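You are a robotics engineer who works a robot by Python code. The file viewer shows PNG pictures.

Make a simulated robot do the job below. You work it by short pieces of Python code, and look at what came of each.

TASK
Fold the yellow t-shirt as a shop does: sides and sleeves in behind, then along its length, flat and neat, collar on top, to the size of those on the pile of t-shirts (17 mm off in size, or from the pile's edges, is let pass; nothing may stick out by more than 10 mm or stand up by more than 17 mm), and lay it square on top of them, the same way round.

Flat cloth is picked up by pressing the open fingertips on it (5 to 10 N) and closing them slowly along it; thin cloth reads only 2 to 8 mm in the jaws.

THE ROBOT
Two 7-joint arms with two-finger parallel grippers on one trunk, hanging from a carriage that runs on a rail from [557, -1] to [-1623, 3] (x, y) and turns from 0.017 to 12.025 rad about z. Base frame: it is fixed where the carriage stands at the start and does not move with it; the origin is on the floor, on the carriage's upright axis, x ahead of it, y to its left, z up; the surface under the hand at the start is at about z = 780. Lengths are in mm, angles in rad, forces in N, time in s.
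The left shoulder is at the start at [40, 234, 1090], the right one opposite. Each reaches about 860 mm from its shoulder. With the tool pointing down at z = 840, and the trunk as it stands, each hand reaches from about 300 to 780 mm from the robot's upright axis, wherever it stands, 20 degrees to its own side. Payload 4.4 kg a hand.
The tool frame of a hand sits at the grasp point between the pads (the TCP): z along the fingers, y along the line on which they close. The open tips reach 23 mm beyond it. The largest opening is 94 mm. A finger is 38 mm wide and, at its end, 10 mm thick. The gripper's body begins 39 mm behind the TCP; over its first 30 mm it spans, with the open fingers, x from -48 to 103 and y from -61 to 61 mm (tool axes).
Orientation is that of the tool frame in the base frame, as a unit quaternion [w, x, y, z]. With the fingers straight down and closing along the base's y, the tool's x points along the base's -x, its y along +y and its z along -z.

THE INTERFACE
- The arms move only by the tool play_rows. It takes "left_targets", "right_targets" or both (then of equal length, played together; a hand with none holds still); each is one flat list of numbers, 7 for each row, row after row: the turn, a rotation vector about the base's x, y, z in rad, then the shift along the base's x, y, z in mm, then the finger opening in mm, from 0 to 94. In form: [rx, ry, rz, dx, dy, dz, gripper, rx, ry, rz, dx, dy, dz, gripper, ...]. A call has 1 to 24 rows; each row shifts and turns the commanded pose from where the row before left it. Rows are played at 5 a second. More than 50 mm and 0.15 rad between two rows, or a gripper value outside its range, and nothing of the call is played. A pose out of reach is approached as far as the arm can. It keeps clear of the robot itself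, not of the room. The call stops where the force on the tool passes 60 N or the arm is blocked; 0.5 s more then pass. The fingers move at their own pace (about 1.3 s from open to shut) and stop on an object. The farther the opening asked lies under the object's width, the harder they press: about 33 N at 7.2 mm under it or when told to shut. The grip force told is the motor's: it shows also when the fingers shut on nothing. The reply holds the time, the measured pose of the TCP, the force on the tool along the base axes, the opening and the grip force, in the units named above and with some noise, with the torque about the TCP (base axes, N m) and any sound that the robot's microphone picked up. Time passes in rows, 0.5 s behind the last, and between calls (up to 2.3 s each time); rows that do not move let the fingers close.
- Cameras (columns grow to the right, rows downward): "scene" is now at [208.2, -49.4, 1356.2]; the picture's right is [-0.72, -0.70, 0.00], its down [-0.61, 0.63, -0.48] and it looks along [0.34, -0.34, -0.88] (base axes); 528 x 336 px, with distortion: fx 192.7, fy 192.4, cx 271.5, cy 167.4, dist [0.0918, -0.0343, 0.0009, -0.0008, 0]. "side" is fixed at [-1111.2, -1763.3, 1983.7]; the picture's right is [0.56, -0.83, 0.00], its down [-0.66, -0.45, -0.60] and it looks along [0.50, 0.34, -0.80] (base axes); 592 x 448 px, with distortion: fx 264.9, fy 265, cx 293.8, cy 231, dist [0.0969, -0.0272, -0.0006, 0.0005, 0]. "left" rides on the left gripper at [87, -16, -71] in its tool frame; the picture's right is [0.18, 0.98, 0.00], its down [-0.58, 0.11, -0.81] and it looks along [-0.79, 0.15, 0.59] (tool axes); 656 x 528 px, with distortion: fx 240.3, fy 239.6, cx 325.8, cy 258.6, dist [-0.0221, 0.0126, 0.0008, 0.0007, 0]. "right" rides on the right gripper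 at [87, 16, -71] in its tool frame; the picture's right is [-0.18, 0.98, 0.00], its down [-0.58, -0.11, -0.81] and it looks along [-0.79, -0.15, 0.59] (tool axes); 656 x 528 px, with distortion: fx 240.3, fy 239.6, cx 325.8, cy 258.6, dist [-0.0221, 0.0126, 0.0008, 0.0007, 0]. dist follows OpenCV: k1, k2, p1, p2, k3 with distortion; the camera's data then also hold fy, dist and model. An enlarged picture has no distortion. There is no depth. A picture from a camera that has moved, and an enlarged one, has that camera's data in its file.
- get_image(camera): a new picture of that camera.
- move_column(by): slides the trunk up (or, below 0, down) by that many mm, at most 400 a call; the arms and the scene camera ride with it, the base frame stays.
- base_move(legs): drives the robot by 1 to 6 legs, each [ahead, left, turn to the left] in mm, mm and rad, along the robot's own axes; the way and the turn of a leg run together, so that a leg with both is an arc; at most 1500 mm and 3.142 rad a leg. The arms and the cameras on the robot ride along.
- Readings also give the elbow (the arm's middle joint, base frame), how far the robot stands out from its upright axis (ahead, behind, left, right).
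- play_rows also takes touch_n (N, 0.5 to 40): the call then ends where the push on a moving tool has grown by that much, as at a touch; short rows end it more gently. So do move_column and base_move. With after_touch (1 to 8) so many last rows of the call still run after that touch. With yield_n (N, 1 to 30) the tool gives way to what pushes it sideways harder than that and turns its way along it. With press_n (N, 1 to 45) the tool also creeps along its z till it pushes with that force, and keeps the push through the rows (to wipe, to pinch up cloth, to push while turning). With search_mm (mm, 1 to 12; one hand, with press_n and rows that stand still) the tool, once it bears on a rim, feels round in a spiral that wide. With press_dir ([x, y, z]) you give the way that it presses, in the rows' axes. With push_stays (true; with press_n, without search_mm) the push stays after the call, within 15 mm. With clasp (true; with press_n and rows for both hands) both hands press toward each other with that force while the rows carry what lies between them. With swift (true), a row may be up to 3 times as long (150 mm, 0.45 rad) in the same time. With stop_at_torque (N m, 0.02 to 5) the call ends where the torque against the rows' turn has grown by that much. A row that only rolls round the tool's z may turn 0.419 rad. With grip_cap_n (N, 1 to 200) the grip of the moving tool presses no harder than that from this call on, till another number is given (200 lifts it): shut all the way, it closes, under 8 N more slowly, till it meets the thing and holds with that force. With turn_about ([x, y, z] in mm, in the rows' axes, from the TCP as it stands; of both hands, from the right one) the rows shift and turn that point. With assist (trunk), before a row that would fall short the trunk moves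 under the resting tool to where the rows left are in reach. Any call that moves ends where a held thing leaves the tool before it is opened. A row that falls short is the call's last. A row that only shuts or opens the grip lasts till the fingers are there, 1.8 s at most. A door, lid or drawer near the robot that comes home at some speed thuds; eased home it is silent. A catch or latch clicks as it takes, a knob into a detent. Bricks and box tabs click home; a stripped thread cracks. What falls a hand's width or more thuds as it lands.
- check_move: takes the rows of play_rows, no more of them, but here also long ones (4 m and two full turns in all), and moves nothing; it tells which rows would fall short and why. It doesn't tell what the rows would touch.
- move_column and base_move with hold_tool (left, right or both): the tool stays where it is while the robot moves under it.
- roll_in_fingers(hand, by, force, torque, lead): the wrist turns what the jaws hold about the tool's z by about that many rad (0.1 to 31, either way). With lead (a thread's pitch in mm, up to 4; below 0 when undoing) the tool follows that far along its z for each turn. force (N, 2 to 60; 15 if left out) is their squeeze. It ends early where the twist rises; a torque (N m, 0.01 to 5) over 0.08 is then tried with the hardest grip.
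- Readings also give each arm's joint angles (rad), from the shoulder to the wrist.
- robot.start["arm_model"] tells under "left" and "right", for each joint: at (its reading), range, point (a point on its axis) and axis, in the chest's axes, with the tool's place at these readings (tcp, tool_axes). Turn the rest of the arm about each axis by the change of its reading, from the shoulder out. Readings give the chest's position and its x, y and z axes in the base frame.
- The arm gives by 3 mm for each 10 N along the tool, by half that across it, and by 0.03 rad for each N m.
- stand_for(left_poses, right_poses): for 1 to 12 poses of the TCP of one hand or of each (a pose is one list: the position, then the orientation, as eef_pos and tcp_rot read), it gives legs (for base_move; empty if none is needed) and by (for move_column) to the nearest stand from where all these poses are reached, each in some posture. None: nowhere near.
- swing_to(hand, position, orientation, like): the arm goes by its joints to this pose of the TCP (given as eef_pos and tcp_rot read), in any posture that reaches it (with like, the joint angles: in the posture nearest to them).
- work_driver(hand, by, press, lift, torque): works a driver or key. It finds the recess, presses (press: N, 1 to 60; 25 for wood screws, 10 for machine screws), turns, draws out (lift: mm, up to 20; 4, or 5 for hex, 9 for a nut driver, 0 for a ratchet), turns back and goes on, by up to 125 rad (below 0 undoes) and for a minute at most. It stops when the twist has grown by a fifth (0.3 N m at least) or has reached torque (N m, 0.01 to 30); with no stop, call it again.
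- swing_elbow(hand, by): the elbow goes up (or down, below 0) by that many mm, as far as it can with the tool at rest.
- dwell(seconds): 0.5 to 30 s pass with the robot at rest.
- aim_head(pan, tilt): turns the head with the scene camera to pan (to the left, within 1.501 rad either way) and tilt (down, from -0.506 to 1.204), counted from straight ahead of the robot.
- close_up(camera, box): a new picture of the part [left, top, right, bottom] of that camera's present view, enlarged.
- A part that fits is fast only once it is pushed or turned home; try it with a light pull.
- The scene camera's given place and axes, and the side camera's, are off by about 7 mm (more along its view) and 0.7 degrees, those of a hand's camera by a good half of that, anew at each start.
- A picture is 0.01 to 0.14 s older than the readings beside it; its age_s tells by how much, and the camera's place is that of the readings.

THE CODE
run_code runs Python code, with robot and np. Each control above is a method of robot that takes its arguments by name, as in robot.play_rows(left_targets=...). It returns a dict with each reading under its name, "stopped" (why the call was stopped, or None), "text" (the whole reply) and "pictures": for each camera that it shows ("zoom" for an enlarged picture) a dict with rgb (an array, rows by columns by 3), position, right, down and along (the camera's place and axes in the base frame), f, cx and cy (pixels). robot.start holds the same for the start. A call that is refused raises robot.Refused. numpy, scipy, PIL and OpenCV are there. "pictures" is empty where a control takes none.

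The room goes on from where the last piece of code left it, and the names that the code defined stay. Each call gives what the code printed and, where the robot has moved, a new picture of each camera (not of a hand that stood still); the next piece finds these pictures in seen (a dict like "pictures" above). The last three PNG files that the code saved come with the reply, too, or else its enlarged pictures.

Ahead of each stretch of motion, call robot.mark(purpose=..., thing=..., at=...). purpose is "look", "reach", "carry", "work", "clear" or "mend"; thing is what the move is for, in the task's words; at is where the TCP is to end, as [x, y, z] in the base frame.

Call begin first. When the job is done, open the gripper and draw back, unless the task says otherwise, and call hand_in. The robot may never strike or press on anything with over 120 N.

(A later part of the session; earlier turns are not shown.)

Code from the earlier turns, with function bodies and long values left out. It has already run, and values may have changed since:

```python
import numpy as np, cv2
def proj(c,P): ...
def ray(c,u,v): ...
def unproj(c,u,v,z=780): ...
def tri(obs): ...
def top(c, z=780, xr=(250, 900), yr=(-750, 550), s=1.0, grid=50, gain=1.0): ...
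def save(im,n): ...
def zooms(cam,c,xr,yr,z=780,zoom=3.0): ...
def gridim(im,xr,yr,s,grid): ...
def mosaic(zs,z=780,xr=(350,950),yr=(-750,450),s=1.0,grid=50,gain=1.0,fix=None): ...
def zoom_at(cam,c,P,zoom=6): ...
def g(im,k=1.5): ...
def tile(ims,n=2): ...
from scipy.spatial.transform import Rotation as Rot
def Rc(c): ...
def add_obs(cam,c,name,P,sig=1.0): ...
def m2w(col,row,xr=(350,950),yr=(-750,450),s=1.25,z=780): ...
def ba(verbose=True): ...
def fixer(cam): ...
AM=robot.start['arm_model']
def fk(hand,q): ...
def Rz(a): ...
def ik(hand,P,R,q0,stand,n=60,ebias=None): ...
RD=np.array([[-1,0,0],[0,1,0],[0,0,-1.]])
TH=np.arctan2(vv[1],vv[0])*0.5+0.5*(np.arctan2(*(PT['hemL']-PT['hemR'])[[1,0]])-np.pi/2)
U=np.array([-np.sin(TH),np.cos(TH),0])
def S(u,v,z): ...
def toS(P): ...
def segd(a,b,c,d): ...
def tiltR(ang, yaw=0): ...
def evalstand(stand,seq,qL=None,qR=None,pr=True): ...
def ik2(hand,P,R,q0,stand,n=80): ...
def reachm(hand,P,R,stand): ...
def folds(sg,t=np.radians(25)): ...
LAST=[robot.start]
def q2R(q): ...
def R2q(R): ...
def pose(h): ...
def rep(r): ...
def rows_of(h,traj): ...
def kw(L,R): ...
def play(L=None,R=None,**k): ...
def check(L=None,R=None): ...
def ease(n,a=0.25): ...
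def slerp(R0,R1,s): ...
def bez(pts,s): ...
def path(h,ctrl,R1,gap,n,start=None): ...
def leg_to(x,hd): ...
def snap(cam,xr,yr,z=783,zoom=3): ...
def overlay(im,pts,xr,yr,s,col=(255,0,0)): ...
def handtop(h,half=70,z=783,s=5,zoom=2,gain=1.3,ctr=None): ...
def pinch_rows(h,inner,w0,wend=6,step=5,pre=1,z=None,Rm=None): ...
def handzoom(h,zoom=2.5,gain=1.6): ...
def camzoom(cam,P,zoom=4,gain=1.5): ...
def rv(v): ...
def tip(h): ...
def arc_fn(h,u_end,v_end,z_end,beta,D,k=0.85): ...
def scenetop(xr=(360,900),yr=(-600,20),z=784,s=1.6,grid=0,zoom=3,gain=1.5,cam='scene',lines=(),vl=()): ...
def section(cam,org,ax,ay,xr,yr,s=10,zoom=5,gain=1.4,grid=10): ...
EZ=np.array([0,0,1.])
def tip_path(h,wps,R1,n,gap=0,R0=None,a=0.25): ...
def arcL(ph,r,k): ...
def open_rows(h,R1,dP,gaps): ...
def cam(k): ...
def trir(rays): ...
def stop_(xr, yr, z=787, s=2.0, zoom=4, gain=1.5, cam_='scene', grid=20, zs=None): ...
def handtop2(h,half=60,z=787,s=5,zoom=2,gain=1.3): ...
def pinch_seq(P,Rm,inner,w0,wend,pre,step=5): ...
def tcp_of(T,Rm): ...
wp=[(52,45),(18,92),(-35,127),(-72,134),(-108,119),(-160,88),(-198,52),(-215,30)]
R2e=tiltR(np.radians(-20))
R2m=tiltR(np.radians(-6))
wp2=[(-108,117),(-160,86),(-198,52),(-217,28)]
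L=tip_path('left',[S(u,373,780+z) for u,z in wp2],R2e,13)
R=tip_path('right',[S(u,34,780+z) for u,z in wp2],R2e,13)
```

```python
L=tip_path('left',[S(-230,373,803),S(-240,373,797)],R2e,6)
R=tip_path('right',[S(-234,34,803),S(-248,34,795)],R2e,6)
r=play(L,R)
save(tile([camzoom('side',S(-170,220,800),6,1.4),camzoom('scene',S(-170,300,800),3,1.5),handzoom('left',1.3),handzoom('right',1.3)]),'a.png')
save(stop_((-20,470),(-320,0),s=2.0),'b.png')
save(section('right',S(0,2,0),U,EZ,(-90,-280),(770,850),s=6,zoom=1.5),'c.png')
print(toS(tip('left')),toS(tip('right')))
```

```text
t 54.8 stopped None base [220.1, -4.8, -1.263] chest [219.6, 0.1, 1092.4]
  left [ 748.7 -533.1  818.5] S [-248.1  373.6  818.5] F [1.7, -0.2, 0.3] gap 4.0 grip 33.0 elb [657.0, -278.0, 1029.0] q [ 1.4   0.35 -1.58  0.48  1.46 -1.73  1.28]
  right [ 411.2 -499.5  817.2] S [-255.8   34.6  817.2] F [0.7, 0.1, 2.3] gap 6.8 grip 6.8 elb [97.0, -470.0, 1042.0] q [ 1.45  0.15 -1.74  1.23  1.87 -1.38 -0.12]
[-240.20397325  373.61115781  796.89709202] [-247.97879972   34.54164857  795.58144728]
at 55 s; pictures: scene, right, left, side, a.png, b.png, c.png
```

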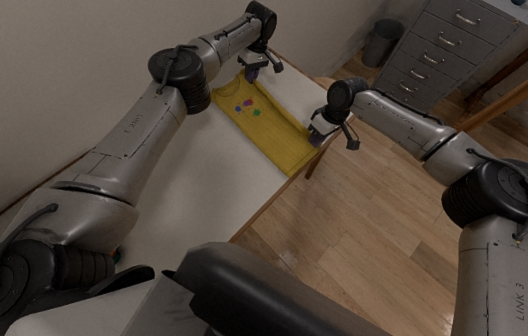

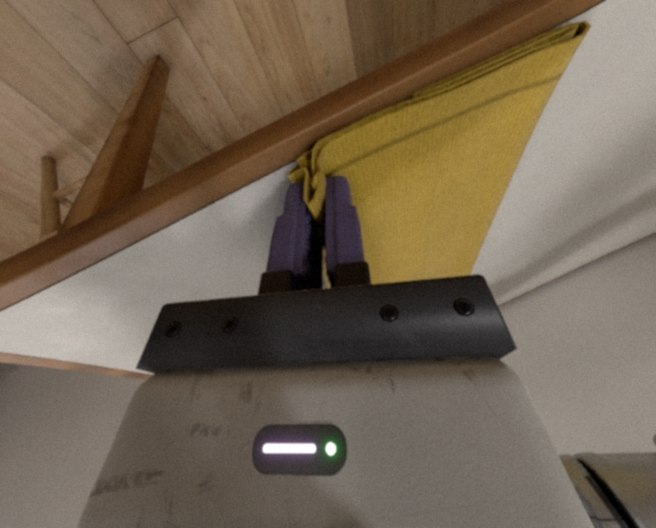

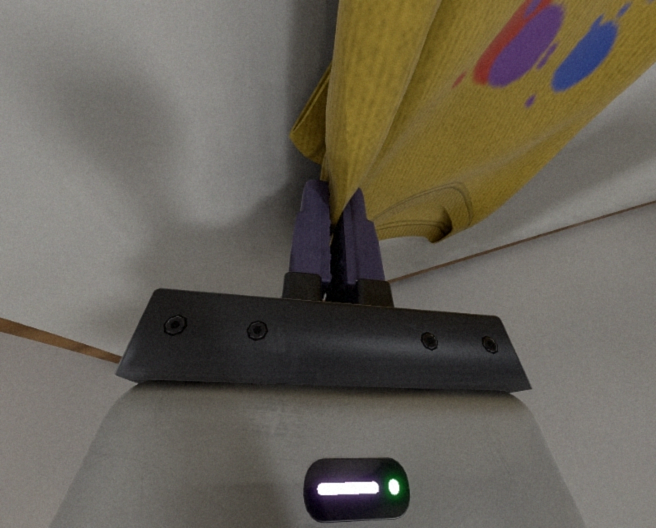

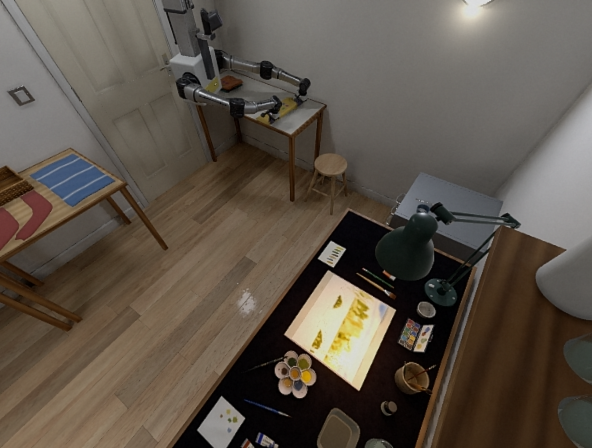

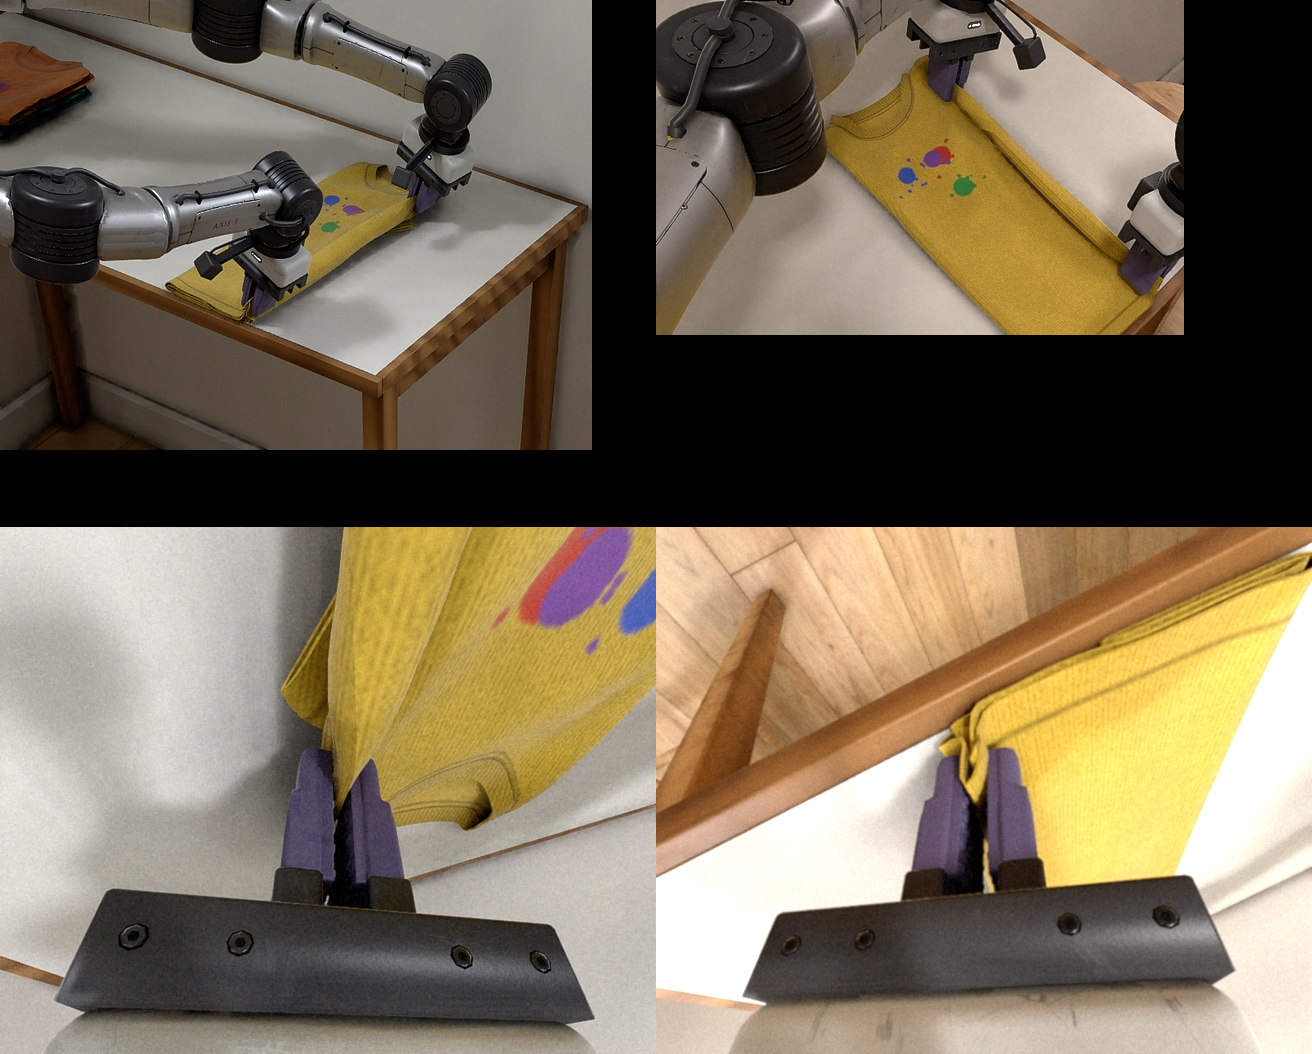

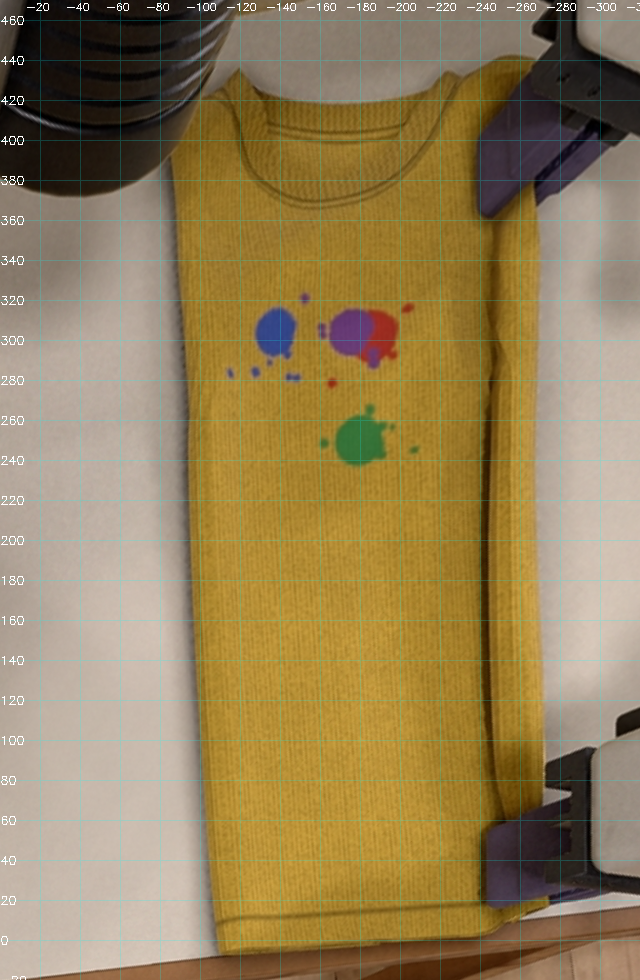

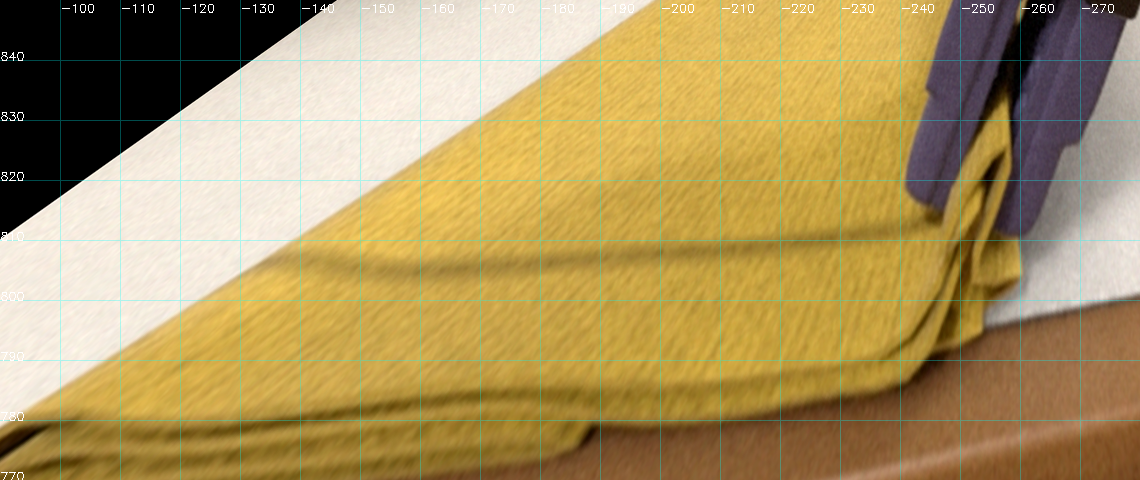

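```python
cl=cam('left')
print('sleeve tip',toS(unproj(cl,290,137,783)).round(1))
save(stop_((240,440),(-310,-150),s=4,z=783,cam_='left',zoom=2,grid=10),'a.png')
save(camzoom('side',S(-250,300,790),6,1.5),'b.png')
print(robot.check_move(**kw(tip_path('left',[S(-252,373,800)],tiltR(np.radians(-17)),3),None))['text'])
```

```text
sleeve tip [-261.5  338.6  783. ]
every row is in reach
at 55 s; pictures: scene, side, a.png, b.png
```

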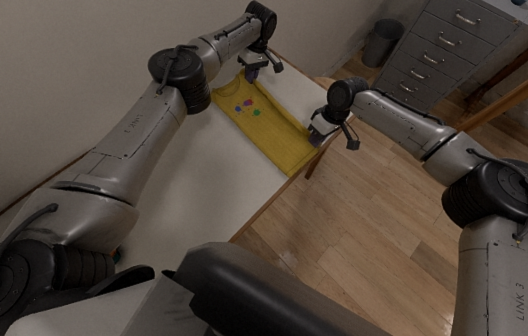

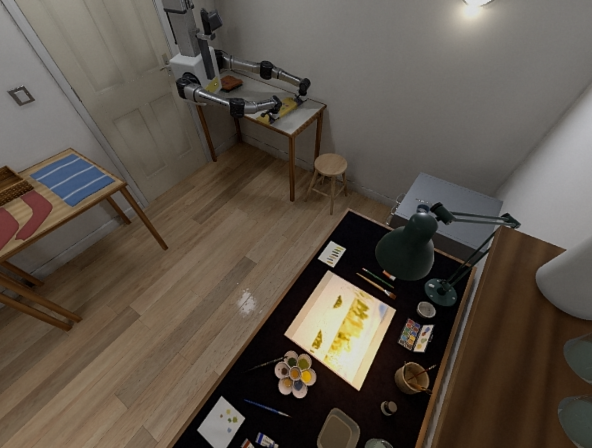

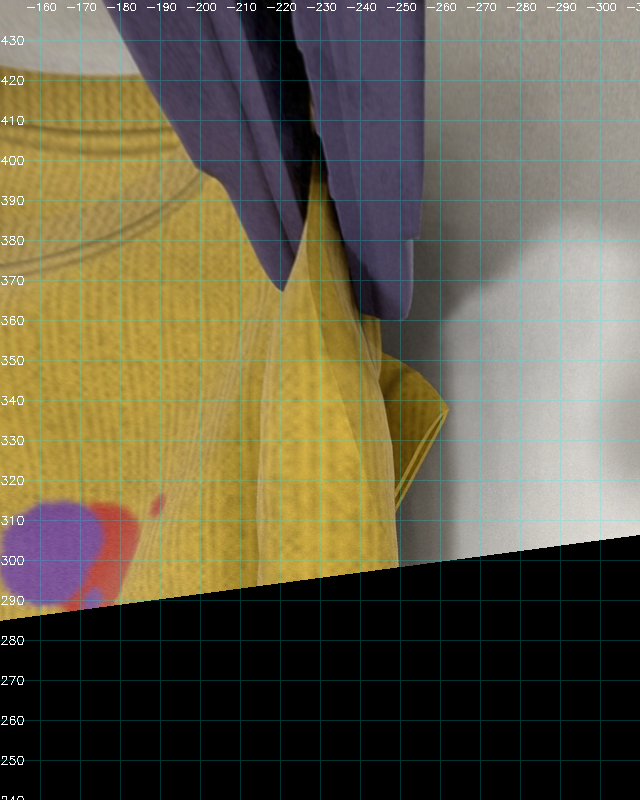

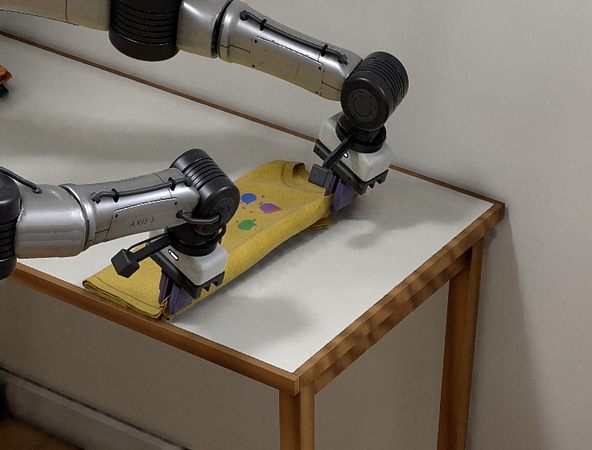

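```python
Rv0=tiltR(0)
tl=toS(tip('left'));tr=toS(tip('right'))
seqL=[(-244,798,-19,0),(-249,798,-17,0),(-249,798,-17,0),(-249,799,-13,22),(-250,800,-8,44),(-252,801,-3,60),(-254,802,0,60)]
seqR=[(-248,795.6,-20,0),(-248,795.6,-20,0),(-248,795.6,-20,0),(-248,797,-15,24),(-249,798,-9,44),(-251,799,-3,60),(-253,799,0,60)]
mk=lambda seq,v:[(tcp_of(S(u,v,z),tiltR(np.radians(t))),tiltR(np.radians(t)),gp) for u,z,t,gp in seq]
L=mk(seqL,373.5);R=mk(seqR,34.5)
robot.mark(purpose='clear',thing='yellow t-shirt, let go of the folded edge',at=[float(x) for x in L[-1][0]])
r=play(L,R)
save(tile([camzoom('side',S(-170,220,800),6,1.4),camzoom('scene',S(-170,300,800),3,1.5),handzoom('left',1.3),handzoom('right',1.3)]),'a.png')
save(stop_((-20,470),(-320,0),s=2.0,z=789),'b.png')
```

```text
t 56.7 stopped None base [220.1, -4.8, -1.263] chest [219.5, -0.4, 1099.6]
  left [ 747.7 -539.5  824.3] S [-254.6  373.4  824.3] F [-0.2, 0.1, -0.5] gap 59.6 grip 0.2 elb [729.0, -216.0, 1032.0] q [ 1.35  0.6  -1.48  0.95  1.44 -1.44  1.49]
  right [ 411.4 -497.1  821.1] S [-253.4   34.5  821.1] F [-1.1, 0.7, 0.4] gap 60.1 grip 0.1 elb [100.0, -473.0, 1084.0] q [ 1.56  0.14 -1.89  1.43  1.6  -1.24  0.14]
at 57 s; pictures: scene, right, left, side, a.png, b.png
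```

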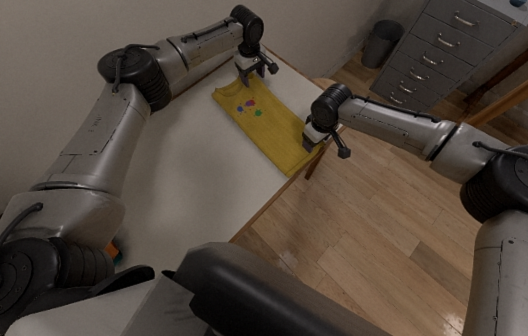

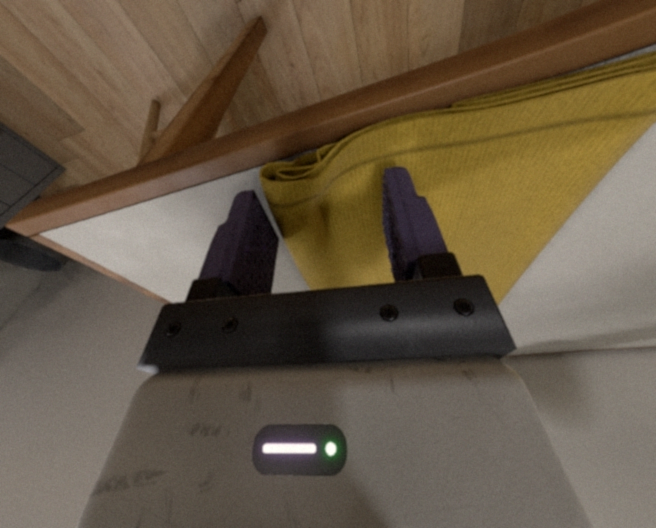

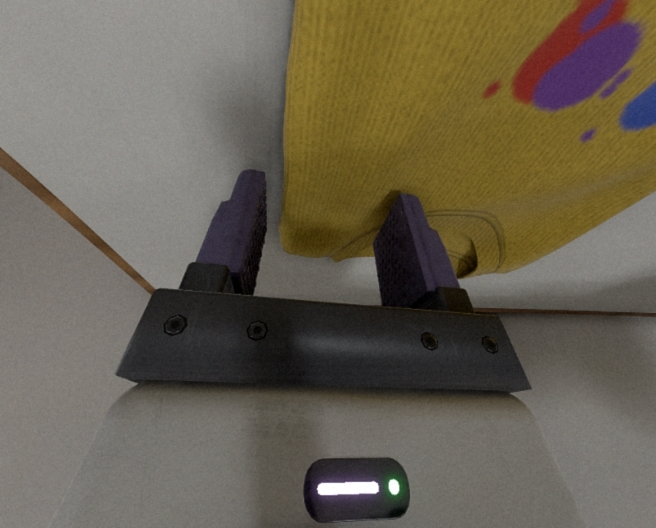

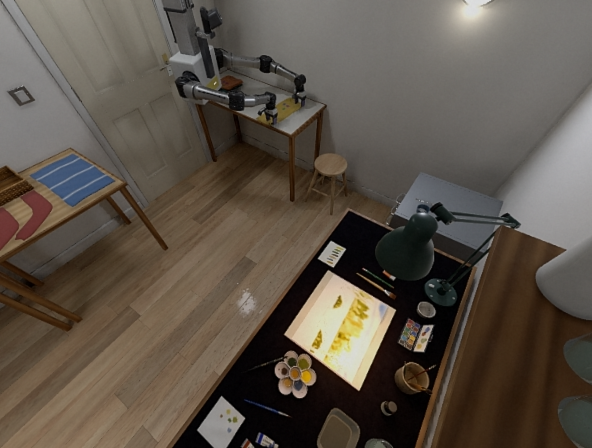

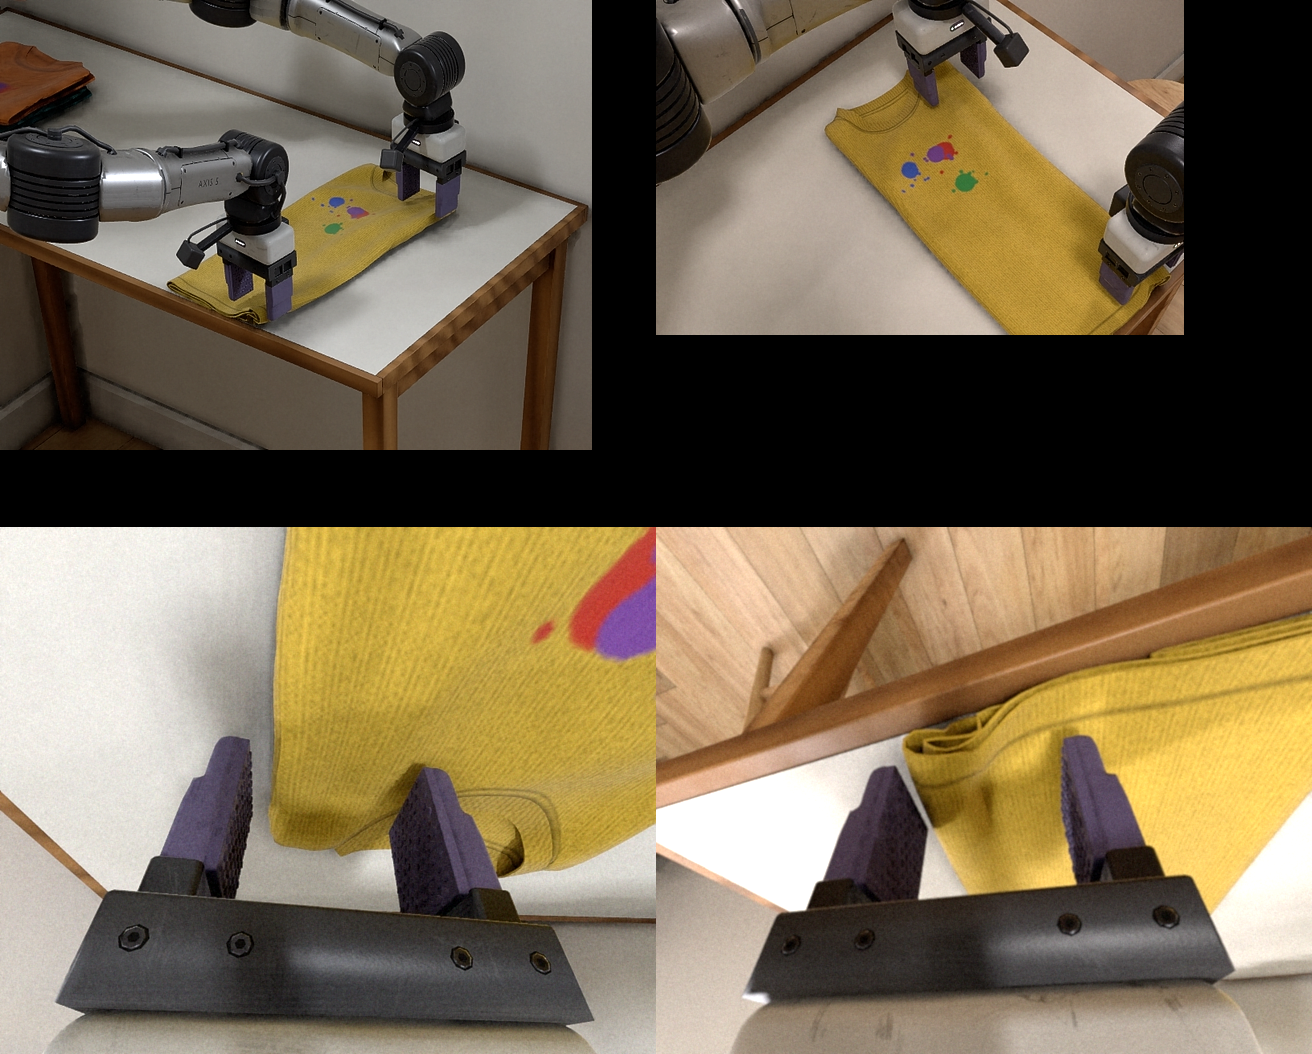

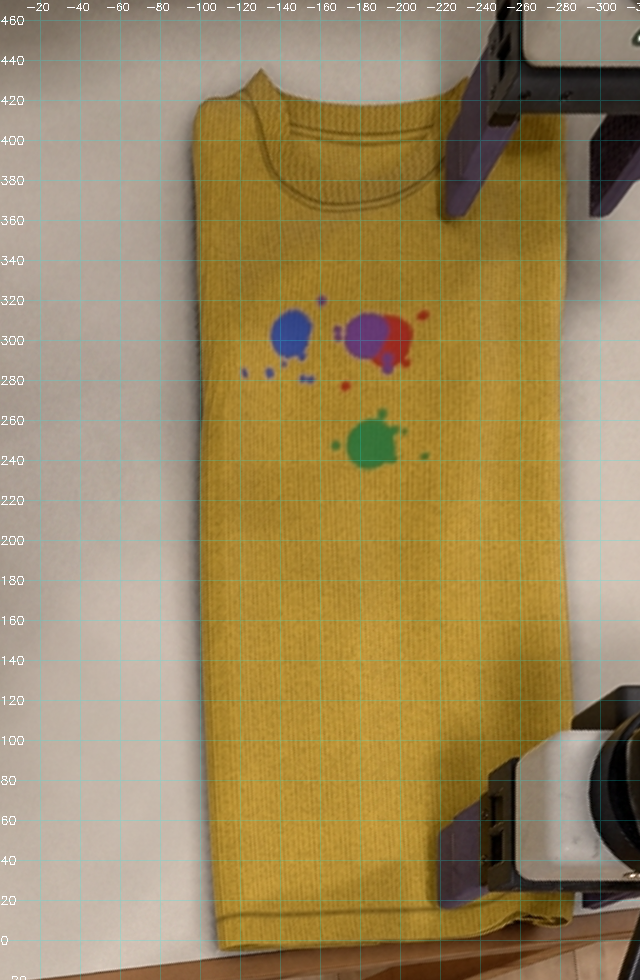

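```python
cr=cam('right')
a=robot.close_up(camera='right',box=[245,120,375,225])['pictures']['zoom']
save(cv2.resize(g(a['rgb'],1.4),None,fx=1.6,fy=1.6,interpolation=cv2.INTER_CUBIC),'a.png')
sd=camzoom('side',S(-230,60,790),6,1.5); save(cv2.resize(sd[150:330,200:440],None,fx=4,fy=4,interpolation=cv2.INTER_CUBIC),'b.png')
save(stop_((-20,80),(-310,-190),s=6,z=792,zoom=6,grid=10),'c.png')
```

```text
at 57 s; pictures: a.png, b.png, c.png
```

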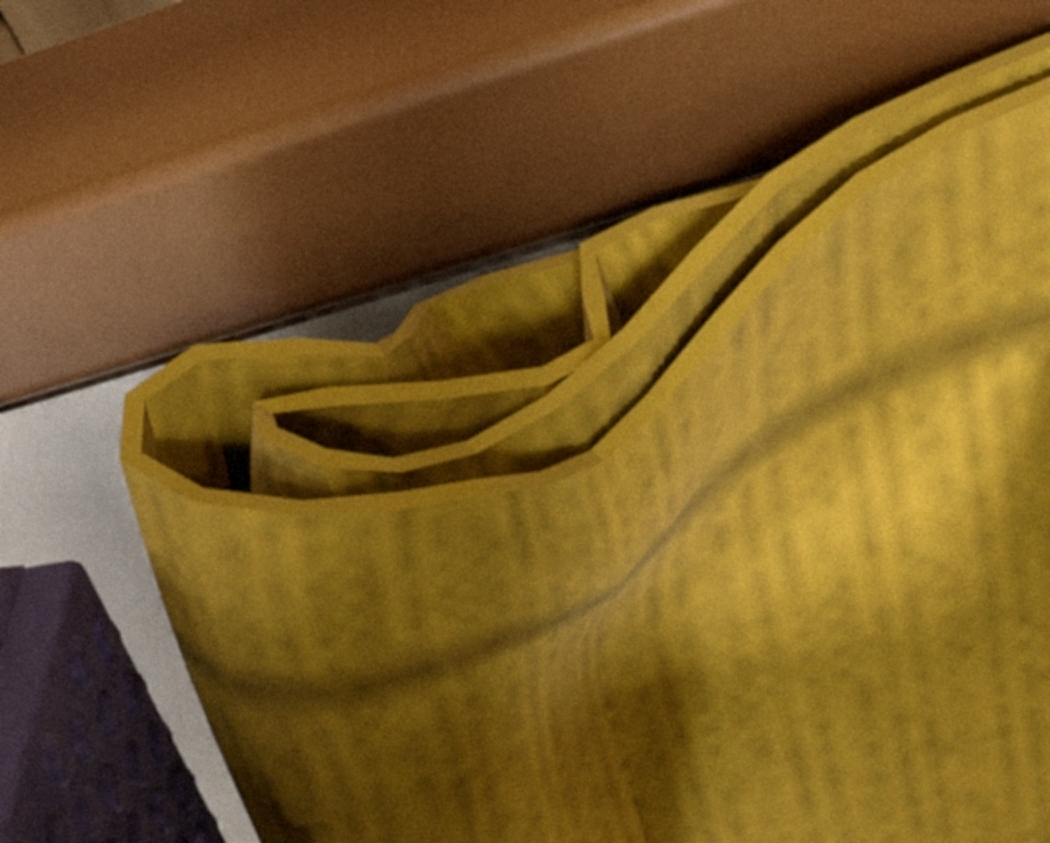

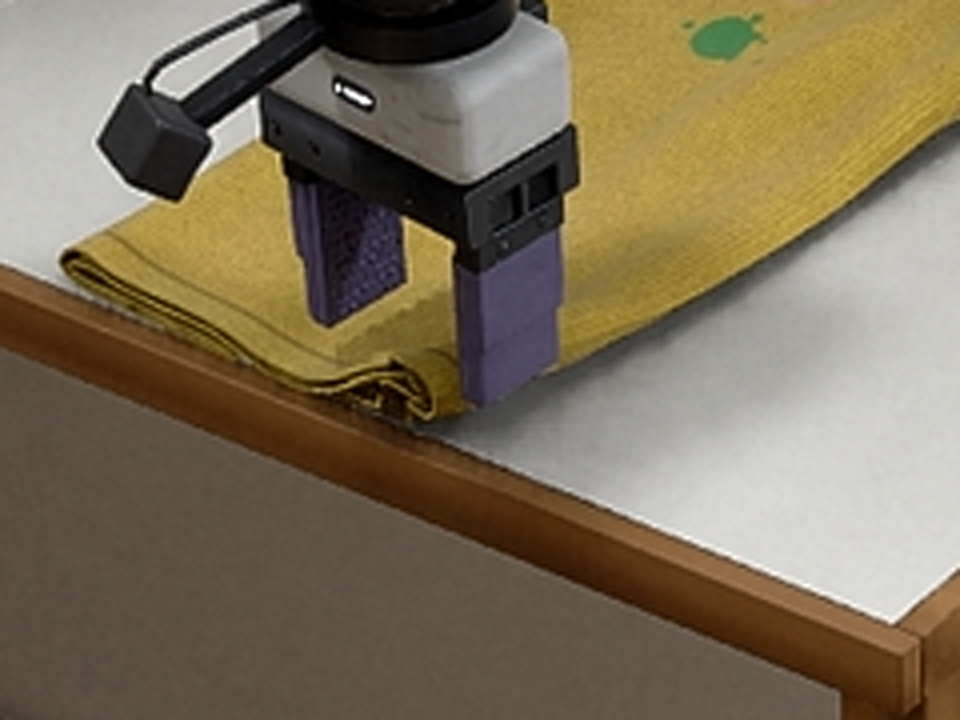

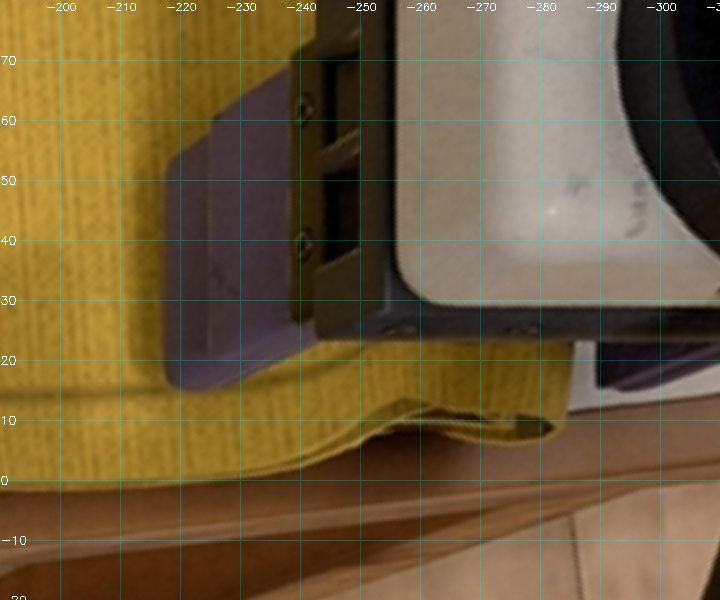

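```python
def ik3(hand,P,R,q0,stand,ew,n=150,marg=0.15):
    # null space pushes the elbow along ew (world), keeping a margin to the limits
    x0,h,zc=stand; B=Rz(h); Pc=B.T@(np.array(P)-[x0,0,zc]); Rc_=B.T@R; ec=B.T@np.array(ew,float)
    q=np.array(q0,float); rg=np.array(AM[hand]['range'])
    for it in range(n):
        p,r,pts,axs=fk(hand,q)
        e=np.concatenate([(Pc-p)/300,Rot.from_matrix(Rc_@r.T).as_rotvec()])
        J=np.concatenate([np.cross(axs,p-pts).T/300,axs.T]); Jp=J.T@np.linalg.inv(J@J.T+1e-4*np.eye(6))
        ge=np.zeros(7); ge[:3]=np.cross(axs[:3],pts[3]-pts[:3])@ec/300*0.08
        gq=(np.clip(rg[:,0]+marg-q,0,1)-np.clip(q-rg[:,1]+marg,0,1))*1.5
        dq=Jp@e+(np.eye(7)-Jp@J)@(gq+ge)*(it<n-8); dq*=min(1,0.3/np.abs(dq).max())
        q=np.clip(q+dq,rg[:,0]+.02,rg[:,1]-.02)
    p,r,pts,axs=fk(hand,q)
    return q,np.linalg.norm(Pc-p),pts@B.T+[x0,0,zc],np.minimum(q-rg[:,0],rg[:,1]-q).min()
def sideR(hand,yaw,beta=0,out=0):
    sg=1 if hand=='left' else -1
    return Rz(yaw)@rv([0,-beta,0])@rv([-sg*out,0,0])@Rz(-sg*np.pi/2)@RD
print(sideR('left',0).round(2),sideR('right',0,0.5).round(2))
print('pinch')
qL=np.array(LAST[-1]['left_joint angles']);qR=np.array(LAST[-1]['right_joint angles'])
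for st in[(220,-1.26,1090),(220,-1.0,1090),(220,-0.8,1090),(220,-0.6,1090)]:
  for z in(808,1050):
    a=ik2('left',S(-112,213,z),sideR('left',TH),qL+[0,0,0,0,0,0,0],st,80);b=ik2('right',S(-266,213,z),sideR('right',TH),qR,st,80)
    cl_=min(segd(a_,b_,c_,d_) for a_,b_ in[(a[2][1],a[2][3]),(a[2][3],a[2][5])] for c_,d_ in[(b[2][1],b[2][3]),(b[2][3],b[2][5])])
    print(st,z,round(a[1]),round(b[1]),a[0].round(2),b[0].round(2),a[2][3].round(),b[2][3].round(),round(cl_))
print('lay')
qLs=a[0];qRs=b[0]
for st in[(0,0,1090),(50,0,1200),(50,0,1300),(100,0,1400),(100,0.3,1300),(0,-0.2,1300)]:
  for x,z,be in((800,1010,0.15),(800,1010,0.5),(690,920,0.5),(577,828,0.6)):
    RL_,RR_=sideR('left',0,be),sideR('right',0,be)
    a=ik3('left',tcp_of([x,262,z],RL_),RL_,qLs,st,[0,-0.3,1]);b=ik2('right',tcp_of([x,108,z],RR_),RR_,qRs,st,80)
    print(st,x,be,round(a[1]),round(b[1]),a[0].round(2),b[0].round(2),a[2][3].round(),b[2][3].round())
```

```text
[[-0.  1.  0.]
 [ 1.  0.  0.]
 [ 0.  0. -1.]] [[-0.   -0.88  0.48]
 [-1.    0.    0.  ]
 [-0.   -0.48 -0.88]]
pinch
(220, -1.26, 1090) 808 0 100 [ 1.32  0.91 -1.59  1.92  1.35 -1.42  0.6 ] [ 1.39 -0.29 -1.7   0.44  1.56 -1.4  -1.84] [ 794. -117. 1025.] [ 244. -395. 1024.] 224
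(220, -1.26, 1090) 1050 0 146 [ 1.84  0.91 -1.57  1.92  1.8  -1.71  0.59] [ 1.78 -0.38 -1.63  0.05  1.77 -1.73 -2.05] [ 793. -116. 1159.] [ 270. -371. 1159.] 262
(220, -1.0, 1090) 808 0 0 [ 1.35  0.55 -1.6   1.68  1.37 -1.45  0.46] [ 1.47 -0.03 -1.82  0.81  1.67 -1.32 -1.61] [ 757.  -92. 1016.] [ 280. -450. 1046.] 153
(220, -1.0, 1090) 1050 0 0 [ 1.78  0.54 -1.51  1.68  1.76 -1.71  0.46] [ 1.81 -0.02 -1.66  0.81  1.81 -1.66 -1.62] [ 757.  -94. 1160.] [ 274. -446. 1174.] 153
(220, -0.8, 1090) 808 0 0 [ 1.37  0.27 -1.62  1.48  1.38 -1.45  0.33] [ 1.52  0.3  -1.86  1.15  1.66 -1.27 -1.41] [ 719.  -75. 1014.] [ 274. -512. 1063.] 154
(220, -0.8, 1090) 1050 0 0 [ 1.76  0.27 -1.49  1.48  1.74 -1.71  0.33] [ 1.84  0.32 -1.7   1.15  1.82 -1.64 -1.43] [ 719.  -76. 1161.] [ 262. -507. 1182.] 154
(220, -0.6, 1090) 808 0 0 [ 1.37  0.   -1.63  1.26  1.4  -1.45  0.18] [ 1.57  0.61 -1.92  1.4   1.63 -1.22 -1.27] [ 671.  -61. 1014.] [ 280. -556. 1079.] 154
(220, -0.6, 1090) 1050 0 0 [ 1.76  0.   -1.48  1.25  1.72 -1.71  0.18] [ 1.89  0.63 -1.74  1.4   1.82 -1.63 -1.29] [ 671.  -62. 1162.] [ 262. -551. 1184.] 154
lay
(0, 0, 1090) 800 0.15 37 116 [ 1.71  0.1  -1.65  0.13  1.66 -1.55 -1.54] [ 1.75 -0.25 -1.74  0.35  1.81 -1.52 -0.95] [ 412.  241. 1141.] [ 391. -113. 1147.]
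(0, 0, 1090) 800 0.5 0 76 [ 1.95  0.27 -2.43  0.72  2.25 -0.92 -1.29] [ 1.71 -0.25 -1.79  0.35  1.57 -1.24 -0.87] [ 390.  313. 1202.] [ 392. -111. 1133.]
(0, 0, 1090) 690 0.5 0 0 [ 2.06  0.53 -2.45  1.47  1.68 -0.69 -0.68] [ 1.66 -0.14 -1.79  0.9   1.33 -1.21 -0.44] [ 345.  406. 1226.] [ 406. -152. 1116.]
(0, 0, 1090) 577 0.6 0 0 [ 1.97  0.73 -2.46  1.95  0.85 -0.75  0.04] [ 1.62 -0.04 -1.95  1.47  1.02 -1.21  0.14] [ 318.  470. 1180.] [ 413. -192. 1097.]
(50, 0, 1200) 800 0.15 0 74 [ 1.79  0.24 -2.43  0.66  2.33 -1.16 -1.36] [ 1.59 -0.25 -1.78  0.35  1.72 -1.4  -0.91] [ 455.  305. 1257.] [ 445. -111. 1201.]
(50, 0, 1200) 800 0.5 0 74 [ 1.92  0.41 -2.44  1.15  1.9  -0.68 -0.93] [ 1.52 -0.38 -1.72  0.05  1.43 -1.1  -1.01] [ 428.  365. 1299.] [ 425.  -66. 1178.]
(50, 0, 1200) 690 0.5 0 0 [ 1.9   0.6  -2.45  1.64  1.23 -0.63 -0.29] [ 1.56 -0.1  -1.94  1.12  1.2  -1.1  -0.16] [ 402.  428. 1281.] [ 460. -168. 1185.]
(50, 0, 1200) 577 0.6 0 0 [ 1.7   0.74 -2.45  1.97  0.46 -0.82  0.32] [ 1.4  -0.05 -2.01  1.49  0.78 -1.24  0.29] [ 380.  473. 1212.] [ 455. -186. 1123.]
(50, 0, 1300) 800 0.15 0 82 [ 1.6   0.21 -2.43  0.54  2.33 -1.06 -1.39] [ 1.44 -0.25 -1.82  0.37  1.67 -1.28 -0.88] [ 461.  292. 1289.] [ 441. -112. 1247.]
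(50, 0, 1300) 800 0.5 0 76 [ 1.74  0.38 -2.44  1.07  1.8  -0.56 -0.86] [ 1.36 -0.38 -1.82  0.05  1.42 -0.97 -0.92] [ 444.  355. 1336.] [ 417.  -67. 1223.]
(50, 0, 1300) 690 0.5 0 0 [ 1.68  0.54 -2.45  1.5   1.03 -0.54 -0.14] [ 1.3  -0.13 -1.84  0.94  0.96 -1.06 -0.23] [ 422.  410. 1312.] [ 441. -155. 1193.]
(50, 0, 1300) 577 0.6 0 0 [ 1.46  0.65 -2.45  1.75  0.27 -0.75  0.48] [ 1.18 -0.1  -2.05  1.25  0.62 -1.13  0.26] [ 396.  444. 1241.] [ 427. -170. 1147.]
(100, 0, 1400) 800 0.15 0 75 [ 1.54  0.3  -2.43  0.83  2.16 -0.81 -1.21] [ 1.24 -0.38 -1.83  0.05  1.6  -1.16 -1.01] [ 503.  326. 1367.] [ 456.  -67. 1284.]
(100, 0, 1400) 800 0.5 0 79 [ 1.6   0.42 -2.44  1.19  1.38 -0.46 -0.48] [ 1.19 -0.38 -1.68  0.05  1.15 -0.83 -0.86] [ 490.  370. 1387.] [ 451.  -66. 1272.]
(100, 0, 1400) 690 0.5 0 0 [ 1.47  0.53 -2.45  1.48  0.65 -0.54  0.19] [ 1.09 -0.14 -1.83  0.91  0.73 -1.02 -0.13] [ 469.  408. 1343.] [ 461. -152. 1224.]
(100, 0, 1400) 577 0.6 0 0 [ 1.21  0.58 -2.44  1.59  0.03 -0.78  0.67] [ 0.89 -0.12 -1.96  1.06  0.35 -1.09  0.24] [ 434.  424. 1262.] [ 418. -161. 1158.]
(100, 0.3, 1300) 800 0.15 10 0 [ 1.44 -0.19 -1.98  0.15  1.94 -1.24 -1.53] [ 1.53  0.19 -1.87  0.9   1.6  -1.22 -0.53] [ 440.  246. 1241.] [ 575. -140. 1275.]
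(100, 0.3, 1300) 800 0.5 0 0 [ 1.7   0.02 -2.44  0.92  1.99 -0.57 -1.03] [ 1.56  0.26 -1.96  1.22  1.17 -1.09 -0.11] [ 431.  334. 1325.] [ 581. -170. 1285.]
(100, 0.3, 1300) 690 0.5 0 0 [ 1.67  0.19 -2.45  1.4   1.15 -0.49 -0.21] [ 1.43  0.29 -2.01  1.52  0.9  -1.16  0.26] [ 410.  393. 1313.] [ 576. -180. 1235.]
(100, 0.3, 1300) 577 0.6 0 0 [ 1.47  0.33 -2.45  1.68  0.32 -0.71  0.42] [ 1.19  0.22 -2.05  1.64  0.53 -1.36  0.57] [ 379.  440. 1239.] [ 547. -163. 1147.]
(0, -0.2, 1300) 800 0.15 0 222 [ 1.58  0.4  -2.42  0.46  2.35 -1.09 -1.45] [ 1.44 -0.25 -1.81  0.38  1.68 -1.3  -0.9 ] [ 457.  276. 1278.] [ 361. -186. 1245.]
(0, -0.2, 1300) 800 0.5 0 237 [ 1.73  0.6  -2.44  1.03  1.81 -0.58 -0.92] [ 1.33 -0.38 -1.89  0.05  1.48 -1.   -0.95] [ 438.  350. 1329.] [ 343. -138. 1209.]
(0, -0.2, 1300) 690 0.5 0 198 [ 1.68  0.77 -2.44  1.48  1.06 -0.54 -0.21] [ 1.19 -0.38 -1.85  0.14  1.21 -0.88 -0.78] [ 413.  407. 1307.] [ 329. -135. 1167.]
(0, -0.2, 1300) 577 0.6 0 0 [ 1.45  0.86 -2.44  1.73  0.26 -0.72  0.48] [ 0.92 -0.34 -1.61  0.77  0.39 -1.02 -0.3 ] [ 390.  435. 1246.] [ 289. -139. 1091.]
at 57 s; pictures: none, as the robot has not moved
```

```python
def armclear(a,b): return min(segd(a_,b_,c_,d_) for a_,b_ in[(a[1],a[3]),(a[3],a[5])] for c_,d_ in[(b[1],b[3]),(b[3],b[5])])
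qd=np.array([0.9,0.1,-0.3,1.3,0.3,-1.5,-1.2]);qr=np.array([1.5,0.3,-1.8,1.2,1.3,-1.2,-0.3])
for st in[(100,0.25,1200),(100,0.25,1300),(130,0.2,1300),(150,0.1,1300),(100,0.35,1300)]:
  print(st)
  for x,z,be in((800,1010,0.5),(690,920,0.5),(577,828,0.6)):
    RL_,RR_=sideR('left',0,be),sideR('right',0,be)
    a=ik3('left',tcp_of([x,262,z],RL_),RL_,qd,st,[0,-0.1,-1]);b=ik2('right',tcp_of([x,108,z],RR_),RR_,qr,st,80)
    print('  ',x,be,round(a[1]),round(b[1]),a[0].round(2),b[0].round(2),a[2][3].round(),b[2][3].round(),round(armclear(a[2],b[2])))
print('pinch')
for st in[(220,-0.8,1200),(220,-0.8,1300),(260,-0.7,1300),(260,-0.6,1250)]:
  print(st)
  for z,be in((785,0),(1010,0.5)):
    RL_,RR_=sideR('left',TH,be),sideR('right',TH,be)
    a=ik3('left',tcp_of(S(-112,213,z),RL_),RL_,qd+[0,0,0,0,0,0,1],st,[0,0,-1]);b=ik2('right',tcp_of(S(-266,213,z),RR_),RR_,qR,st,80)
    print('  ',z,round(a[1]),round(b[1]),a[0].round(2),b[0].round(2),a[2][3].round(),b[2][3].round(),round(armclear(a[2],b[2])))
```

```text
(100, 0.25, 1200)
   800 0.5 0 0 [ 1.01 -0.21 -0.05  1.09 -0.04 -1.61 -1.65] [ 1.65  0.24 -1.79  1.23  1.22 -1.26 -0.23] [ 417.  239. 1032.] [ 570. -183. 1222.] 154
   690 0.5 0 0 [ 0.6  -0.18 -0.1   1.6  -0.05 -1.71 -1.68] [ 1.56  0.28 -1.89  1.61  1.03 -1.29  0.17] [324. 228. 913.] [ 572. -200. 1187.] 154
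   577 0.6 0 0 [ 0.17 -0.12 -0.12  1.94 -0.01 -1.52 -1.72] [ 1.4   0.2  -2.03  1.82  0.71 -1.44  0.57] [182. 214. 839.] [ 562. -173. 1123.] 152
(100, 0.25, 1300)
   800 0.5 0 0 [ 0.89 -0.2  -0.07  1.01 -0.04 -1.41 -1.65] [ 1.5   0.2  -1.86  1.15  1.12 -1.13 -0.18] [ 395.  239. 1094.] [ 568. -171. 1267.] 154
   690 0.5 0 0 [ 0.49 -0.16 -0.1   1.46 -0.04 -1.46 -1.68] [ 1.4   0.23 -1.97  1.47  0.89 -1.17  0.21] [290. 227. 988.] [ 564. -183. 1226.] 154
   577 0.6 0 0 [ 0.09 -0.1  -0.1   1.72  0.   -1.22 -1.74] [ 1.22  0.15 -2.09  1.6   0.56 -1.32  0.57] [153. 213. 932.] [ 539. -160. 1155.] 152
(130, 0.2, 1300)
   800 0.5 0 0 [ 0.76 -0.16 -0.04  1.26 -0.05 -1.54 -1.66] [ 1.51  0.16 -1.87  1.23  1.1  -1.16 -0.12] [ 407.  234. 1055.] [ 588. -179. 1270.] 154
   690 0.5 0 0 [ 0.39 -0.13 -0.06  1.63 -0.04 -1.53 -1.69] [ 1.4   0.18 -1.98  1.52  0.88 -1.21  0.26] [298. 223. 968.] [ 582. -185. 1225.] 153
   577 0.6 0 0 [-0.02 -0.09 -0.05  1.84  0.01 -1.24 -1.75] [ 1.2   0.09 -2.11  1.63  0.55 -1.36  0.6 ] [155. 208. 927.] [ 554. -160. 1149.] 152
(150, 0.1, 1300)
   800 0.5 0 0 [ 0.66 -0.09  0.03  1.48 -0.05 -1.64 -1.67] [ 1.51  0.04 -1.87  1.19  1.1  -1.16 -0.13] [ 422.  230. 1024.] [ 584. -178. 1267.] 154
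   690 0.5 0 0 [ 0.29 -0.09  0.03  1.8  -0.03 -1.58 -1.71] [ 1.39  0.06 -1.98  1.49  0.88 -1.21  0.24] [305. 219. 951.] [ 578. -187. 1222.] 153
   577 0.6 0 0 [-0.12 -0.1   0.06  1.96  0.03 -1.25 -1.77] [ 1.18 -0.01 -2.12  1.61  0.54 -1.37  0.57] [156. 202. 926.] [ 549. -165. 1144.] 151
(100, 0.35, 1300)
   800 0.5 0 0 [ 0.97 -0.26 -0.17  0.82  0.02 -1.32 -1.61] [ 1.52  0.36 -1.88  1.28  1.09 -1.15 -0.1 ] [ 388.  248. 1123.] [ 592. -179. 1274.] 154
   690 0.5 0 0 [ 0.54 -0.21 -0.18  1.35 -0.04 -1.42 -1.68] [ 1.42  0.36 -1.98  1.57  0.87 -1.2   0.28] [ 286.  227. 1002.] [ 587. -183. 1232.] 154
   577 0.6 0 0 [ 0.14 -0.12 -0.2   1.64  0.   -1.21 -1.74] [ 1.22  0.25 -2.1   1.68  0.55 -1.35  0.64] [152. 213. 937.] [ 561. -152. 1158.] 152
pinch
(220, -0.8, 1200)
   785 0 0 [ 0.54 -0.19 -0.4   1.31  0.05 -1.88 -0.44] [ 1.35  0.22 -1.91  0.94  1.62 -1.13 -1.49] [504. -76. 901.] [ 294. -487. 1108.] 154
   1010 47 0 [ 0.62 -0.38 -0.35  1.7  -0.74 -1.99 -0.85] [ 1.71  0.58 -1.85  1.6   1.49 -0.89 -1.17] [ 464. -129.  936.] [ 180. -552. 1236.] 170
(220, -0.8, 1300)
   785 0 0 [ 0.51 -0.2  -0.38  1.04  0.02 -1.59 -0.46] [ 1.14  0.03 -1.9   0.5   1.65 -1.03 -1.74] [496. -72. 996.] [ 326. -422. 1134.] 150
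   1010 0 0 [ 0.49 -0.32 -0.47  1.62 -0.55 -1.97 -0.61] [ 1.58  0.53 -1.96  1.54  1.37 -0.72 -1.12] [ 454.  -95. 1004.] [ 196. -549. 1293.] 154
(260, -0.7, 1300)
   785 0 0 [ 0.53 -0.26 -0.59  0.98  0.1  -1.56 -0.36] [ 1.22  0.37 -2.    1.    1.57 -0.93 -1.44] [ 525.  -64. 1005.] [ 325. -502. 1164.] 154
   1010 2 0 [ 0.51 -0.36 -0.66  1.56 -0.47 -1.99 -0.48] [ 1.66  0.76 -2.06  1.76  1.25 -0.69 -0.97] [ 490.  -84. 1013.] [ 207. -574. 1310.] 154
(260, -0.6, 1250)
   785 0 0 [ 0.63 -0.27 -0.78  1.02  0.26 -1.65 -0.29] [ 1.34  0.57 -2.03  1.28  1.53 -0.95 -1.29] [543. -58. 976.] [ 321. -544. 1160.] 154
   1010 18 0 [ 0.67 -0.38 -0.79  1.52 -0.28 -1.99 -0.4 ] [ 1.77  0.94 -2.06  1.89  1.28 -0.79 -0.96] [524. -90. 998.] [ 199. -588. 1283.] 155
at 57 s; pictures: none, as the robot has not moved
```

```python
W3=56
RL3=sideR('left',TH);RR3=sideR('right',TH)
L=path('left',[S(-250,372,900),S(-112,240,880),S(-112,215,855)],RL3,W3,15)
R=path('right',[S(-253,36,880),S(-262,70,870)],slerp(Rv0,RR3,0.55),W3,15)
check(L,R)
robot.mark(purpose='reach',thing='yellow t-shirt, both edges at mid length',at=[float(x) for x in S(-112,215,808)])
r=play(L,R)
r=rep(robot.base_move(legs=[leg_to(225,-0.75)],hold_tool='both'))
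save(stop_((-20,470),(-320,0),s=2.0,z=789),'b.png')
```

```text
left_targets 15 max step 20.5 0.133
right_targets 15 max step 6.2 0.073
every row is in reach
t 60.2 stopped None base [220.1, -4.8, -1.263] chest [219.5, 0.1, 1091.5]
  left [ 607.2 -378.4  855.2] S [-111.8  214.4  855.2] F [-0.1, -0.2, -0.4] gap 55.6 grip 0.1 elb [798.0, -114.0, 1044.0] q [ 1.37  0.94 -1.53  1.96  1.42 -1.5   0.59]
  right [ 446.3 -509.5  870.1] S [-261.5   70.6  870.1] F [-0.7, 0.7, 3.0] gap 56.2 grip 0.1 elb [130.0, -464.0, 1099.0] q [ 1.61  0.06 -1.81  1.29  1.67 -1.36 -0.78]
t 64.9 stopped None base [222.3, -1.1, -0.744] chest [224.0, -0.3, 1090.9]
  left [ 609.3 -376.   855.4] S [-109.1  216.2  855.4] F [1.3, -0.2, -0.4] gap 55.6 grip 0.0 elb [717.0, -68.0, 1034.0] q [ 1.42  0.22 -1.56  1.47  1.43 -1.54  0.31]
  right [ 448.2 -508.6  870.6] S [-260.4   72.4  870.6] F [0.0, 0.6, 2.2] gap 56.2 grip 0.1 elb [138.0, -572.0, 1115.0] q [ 1.69  0.78 -1.9   1.85  1.58 -1.31 -0.44]
at 65 s; pictures: scene, right, left, side, b.png
```

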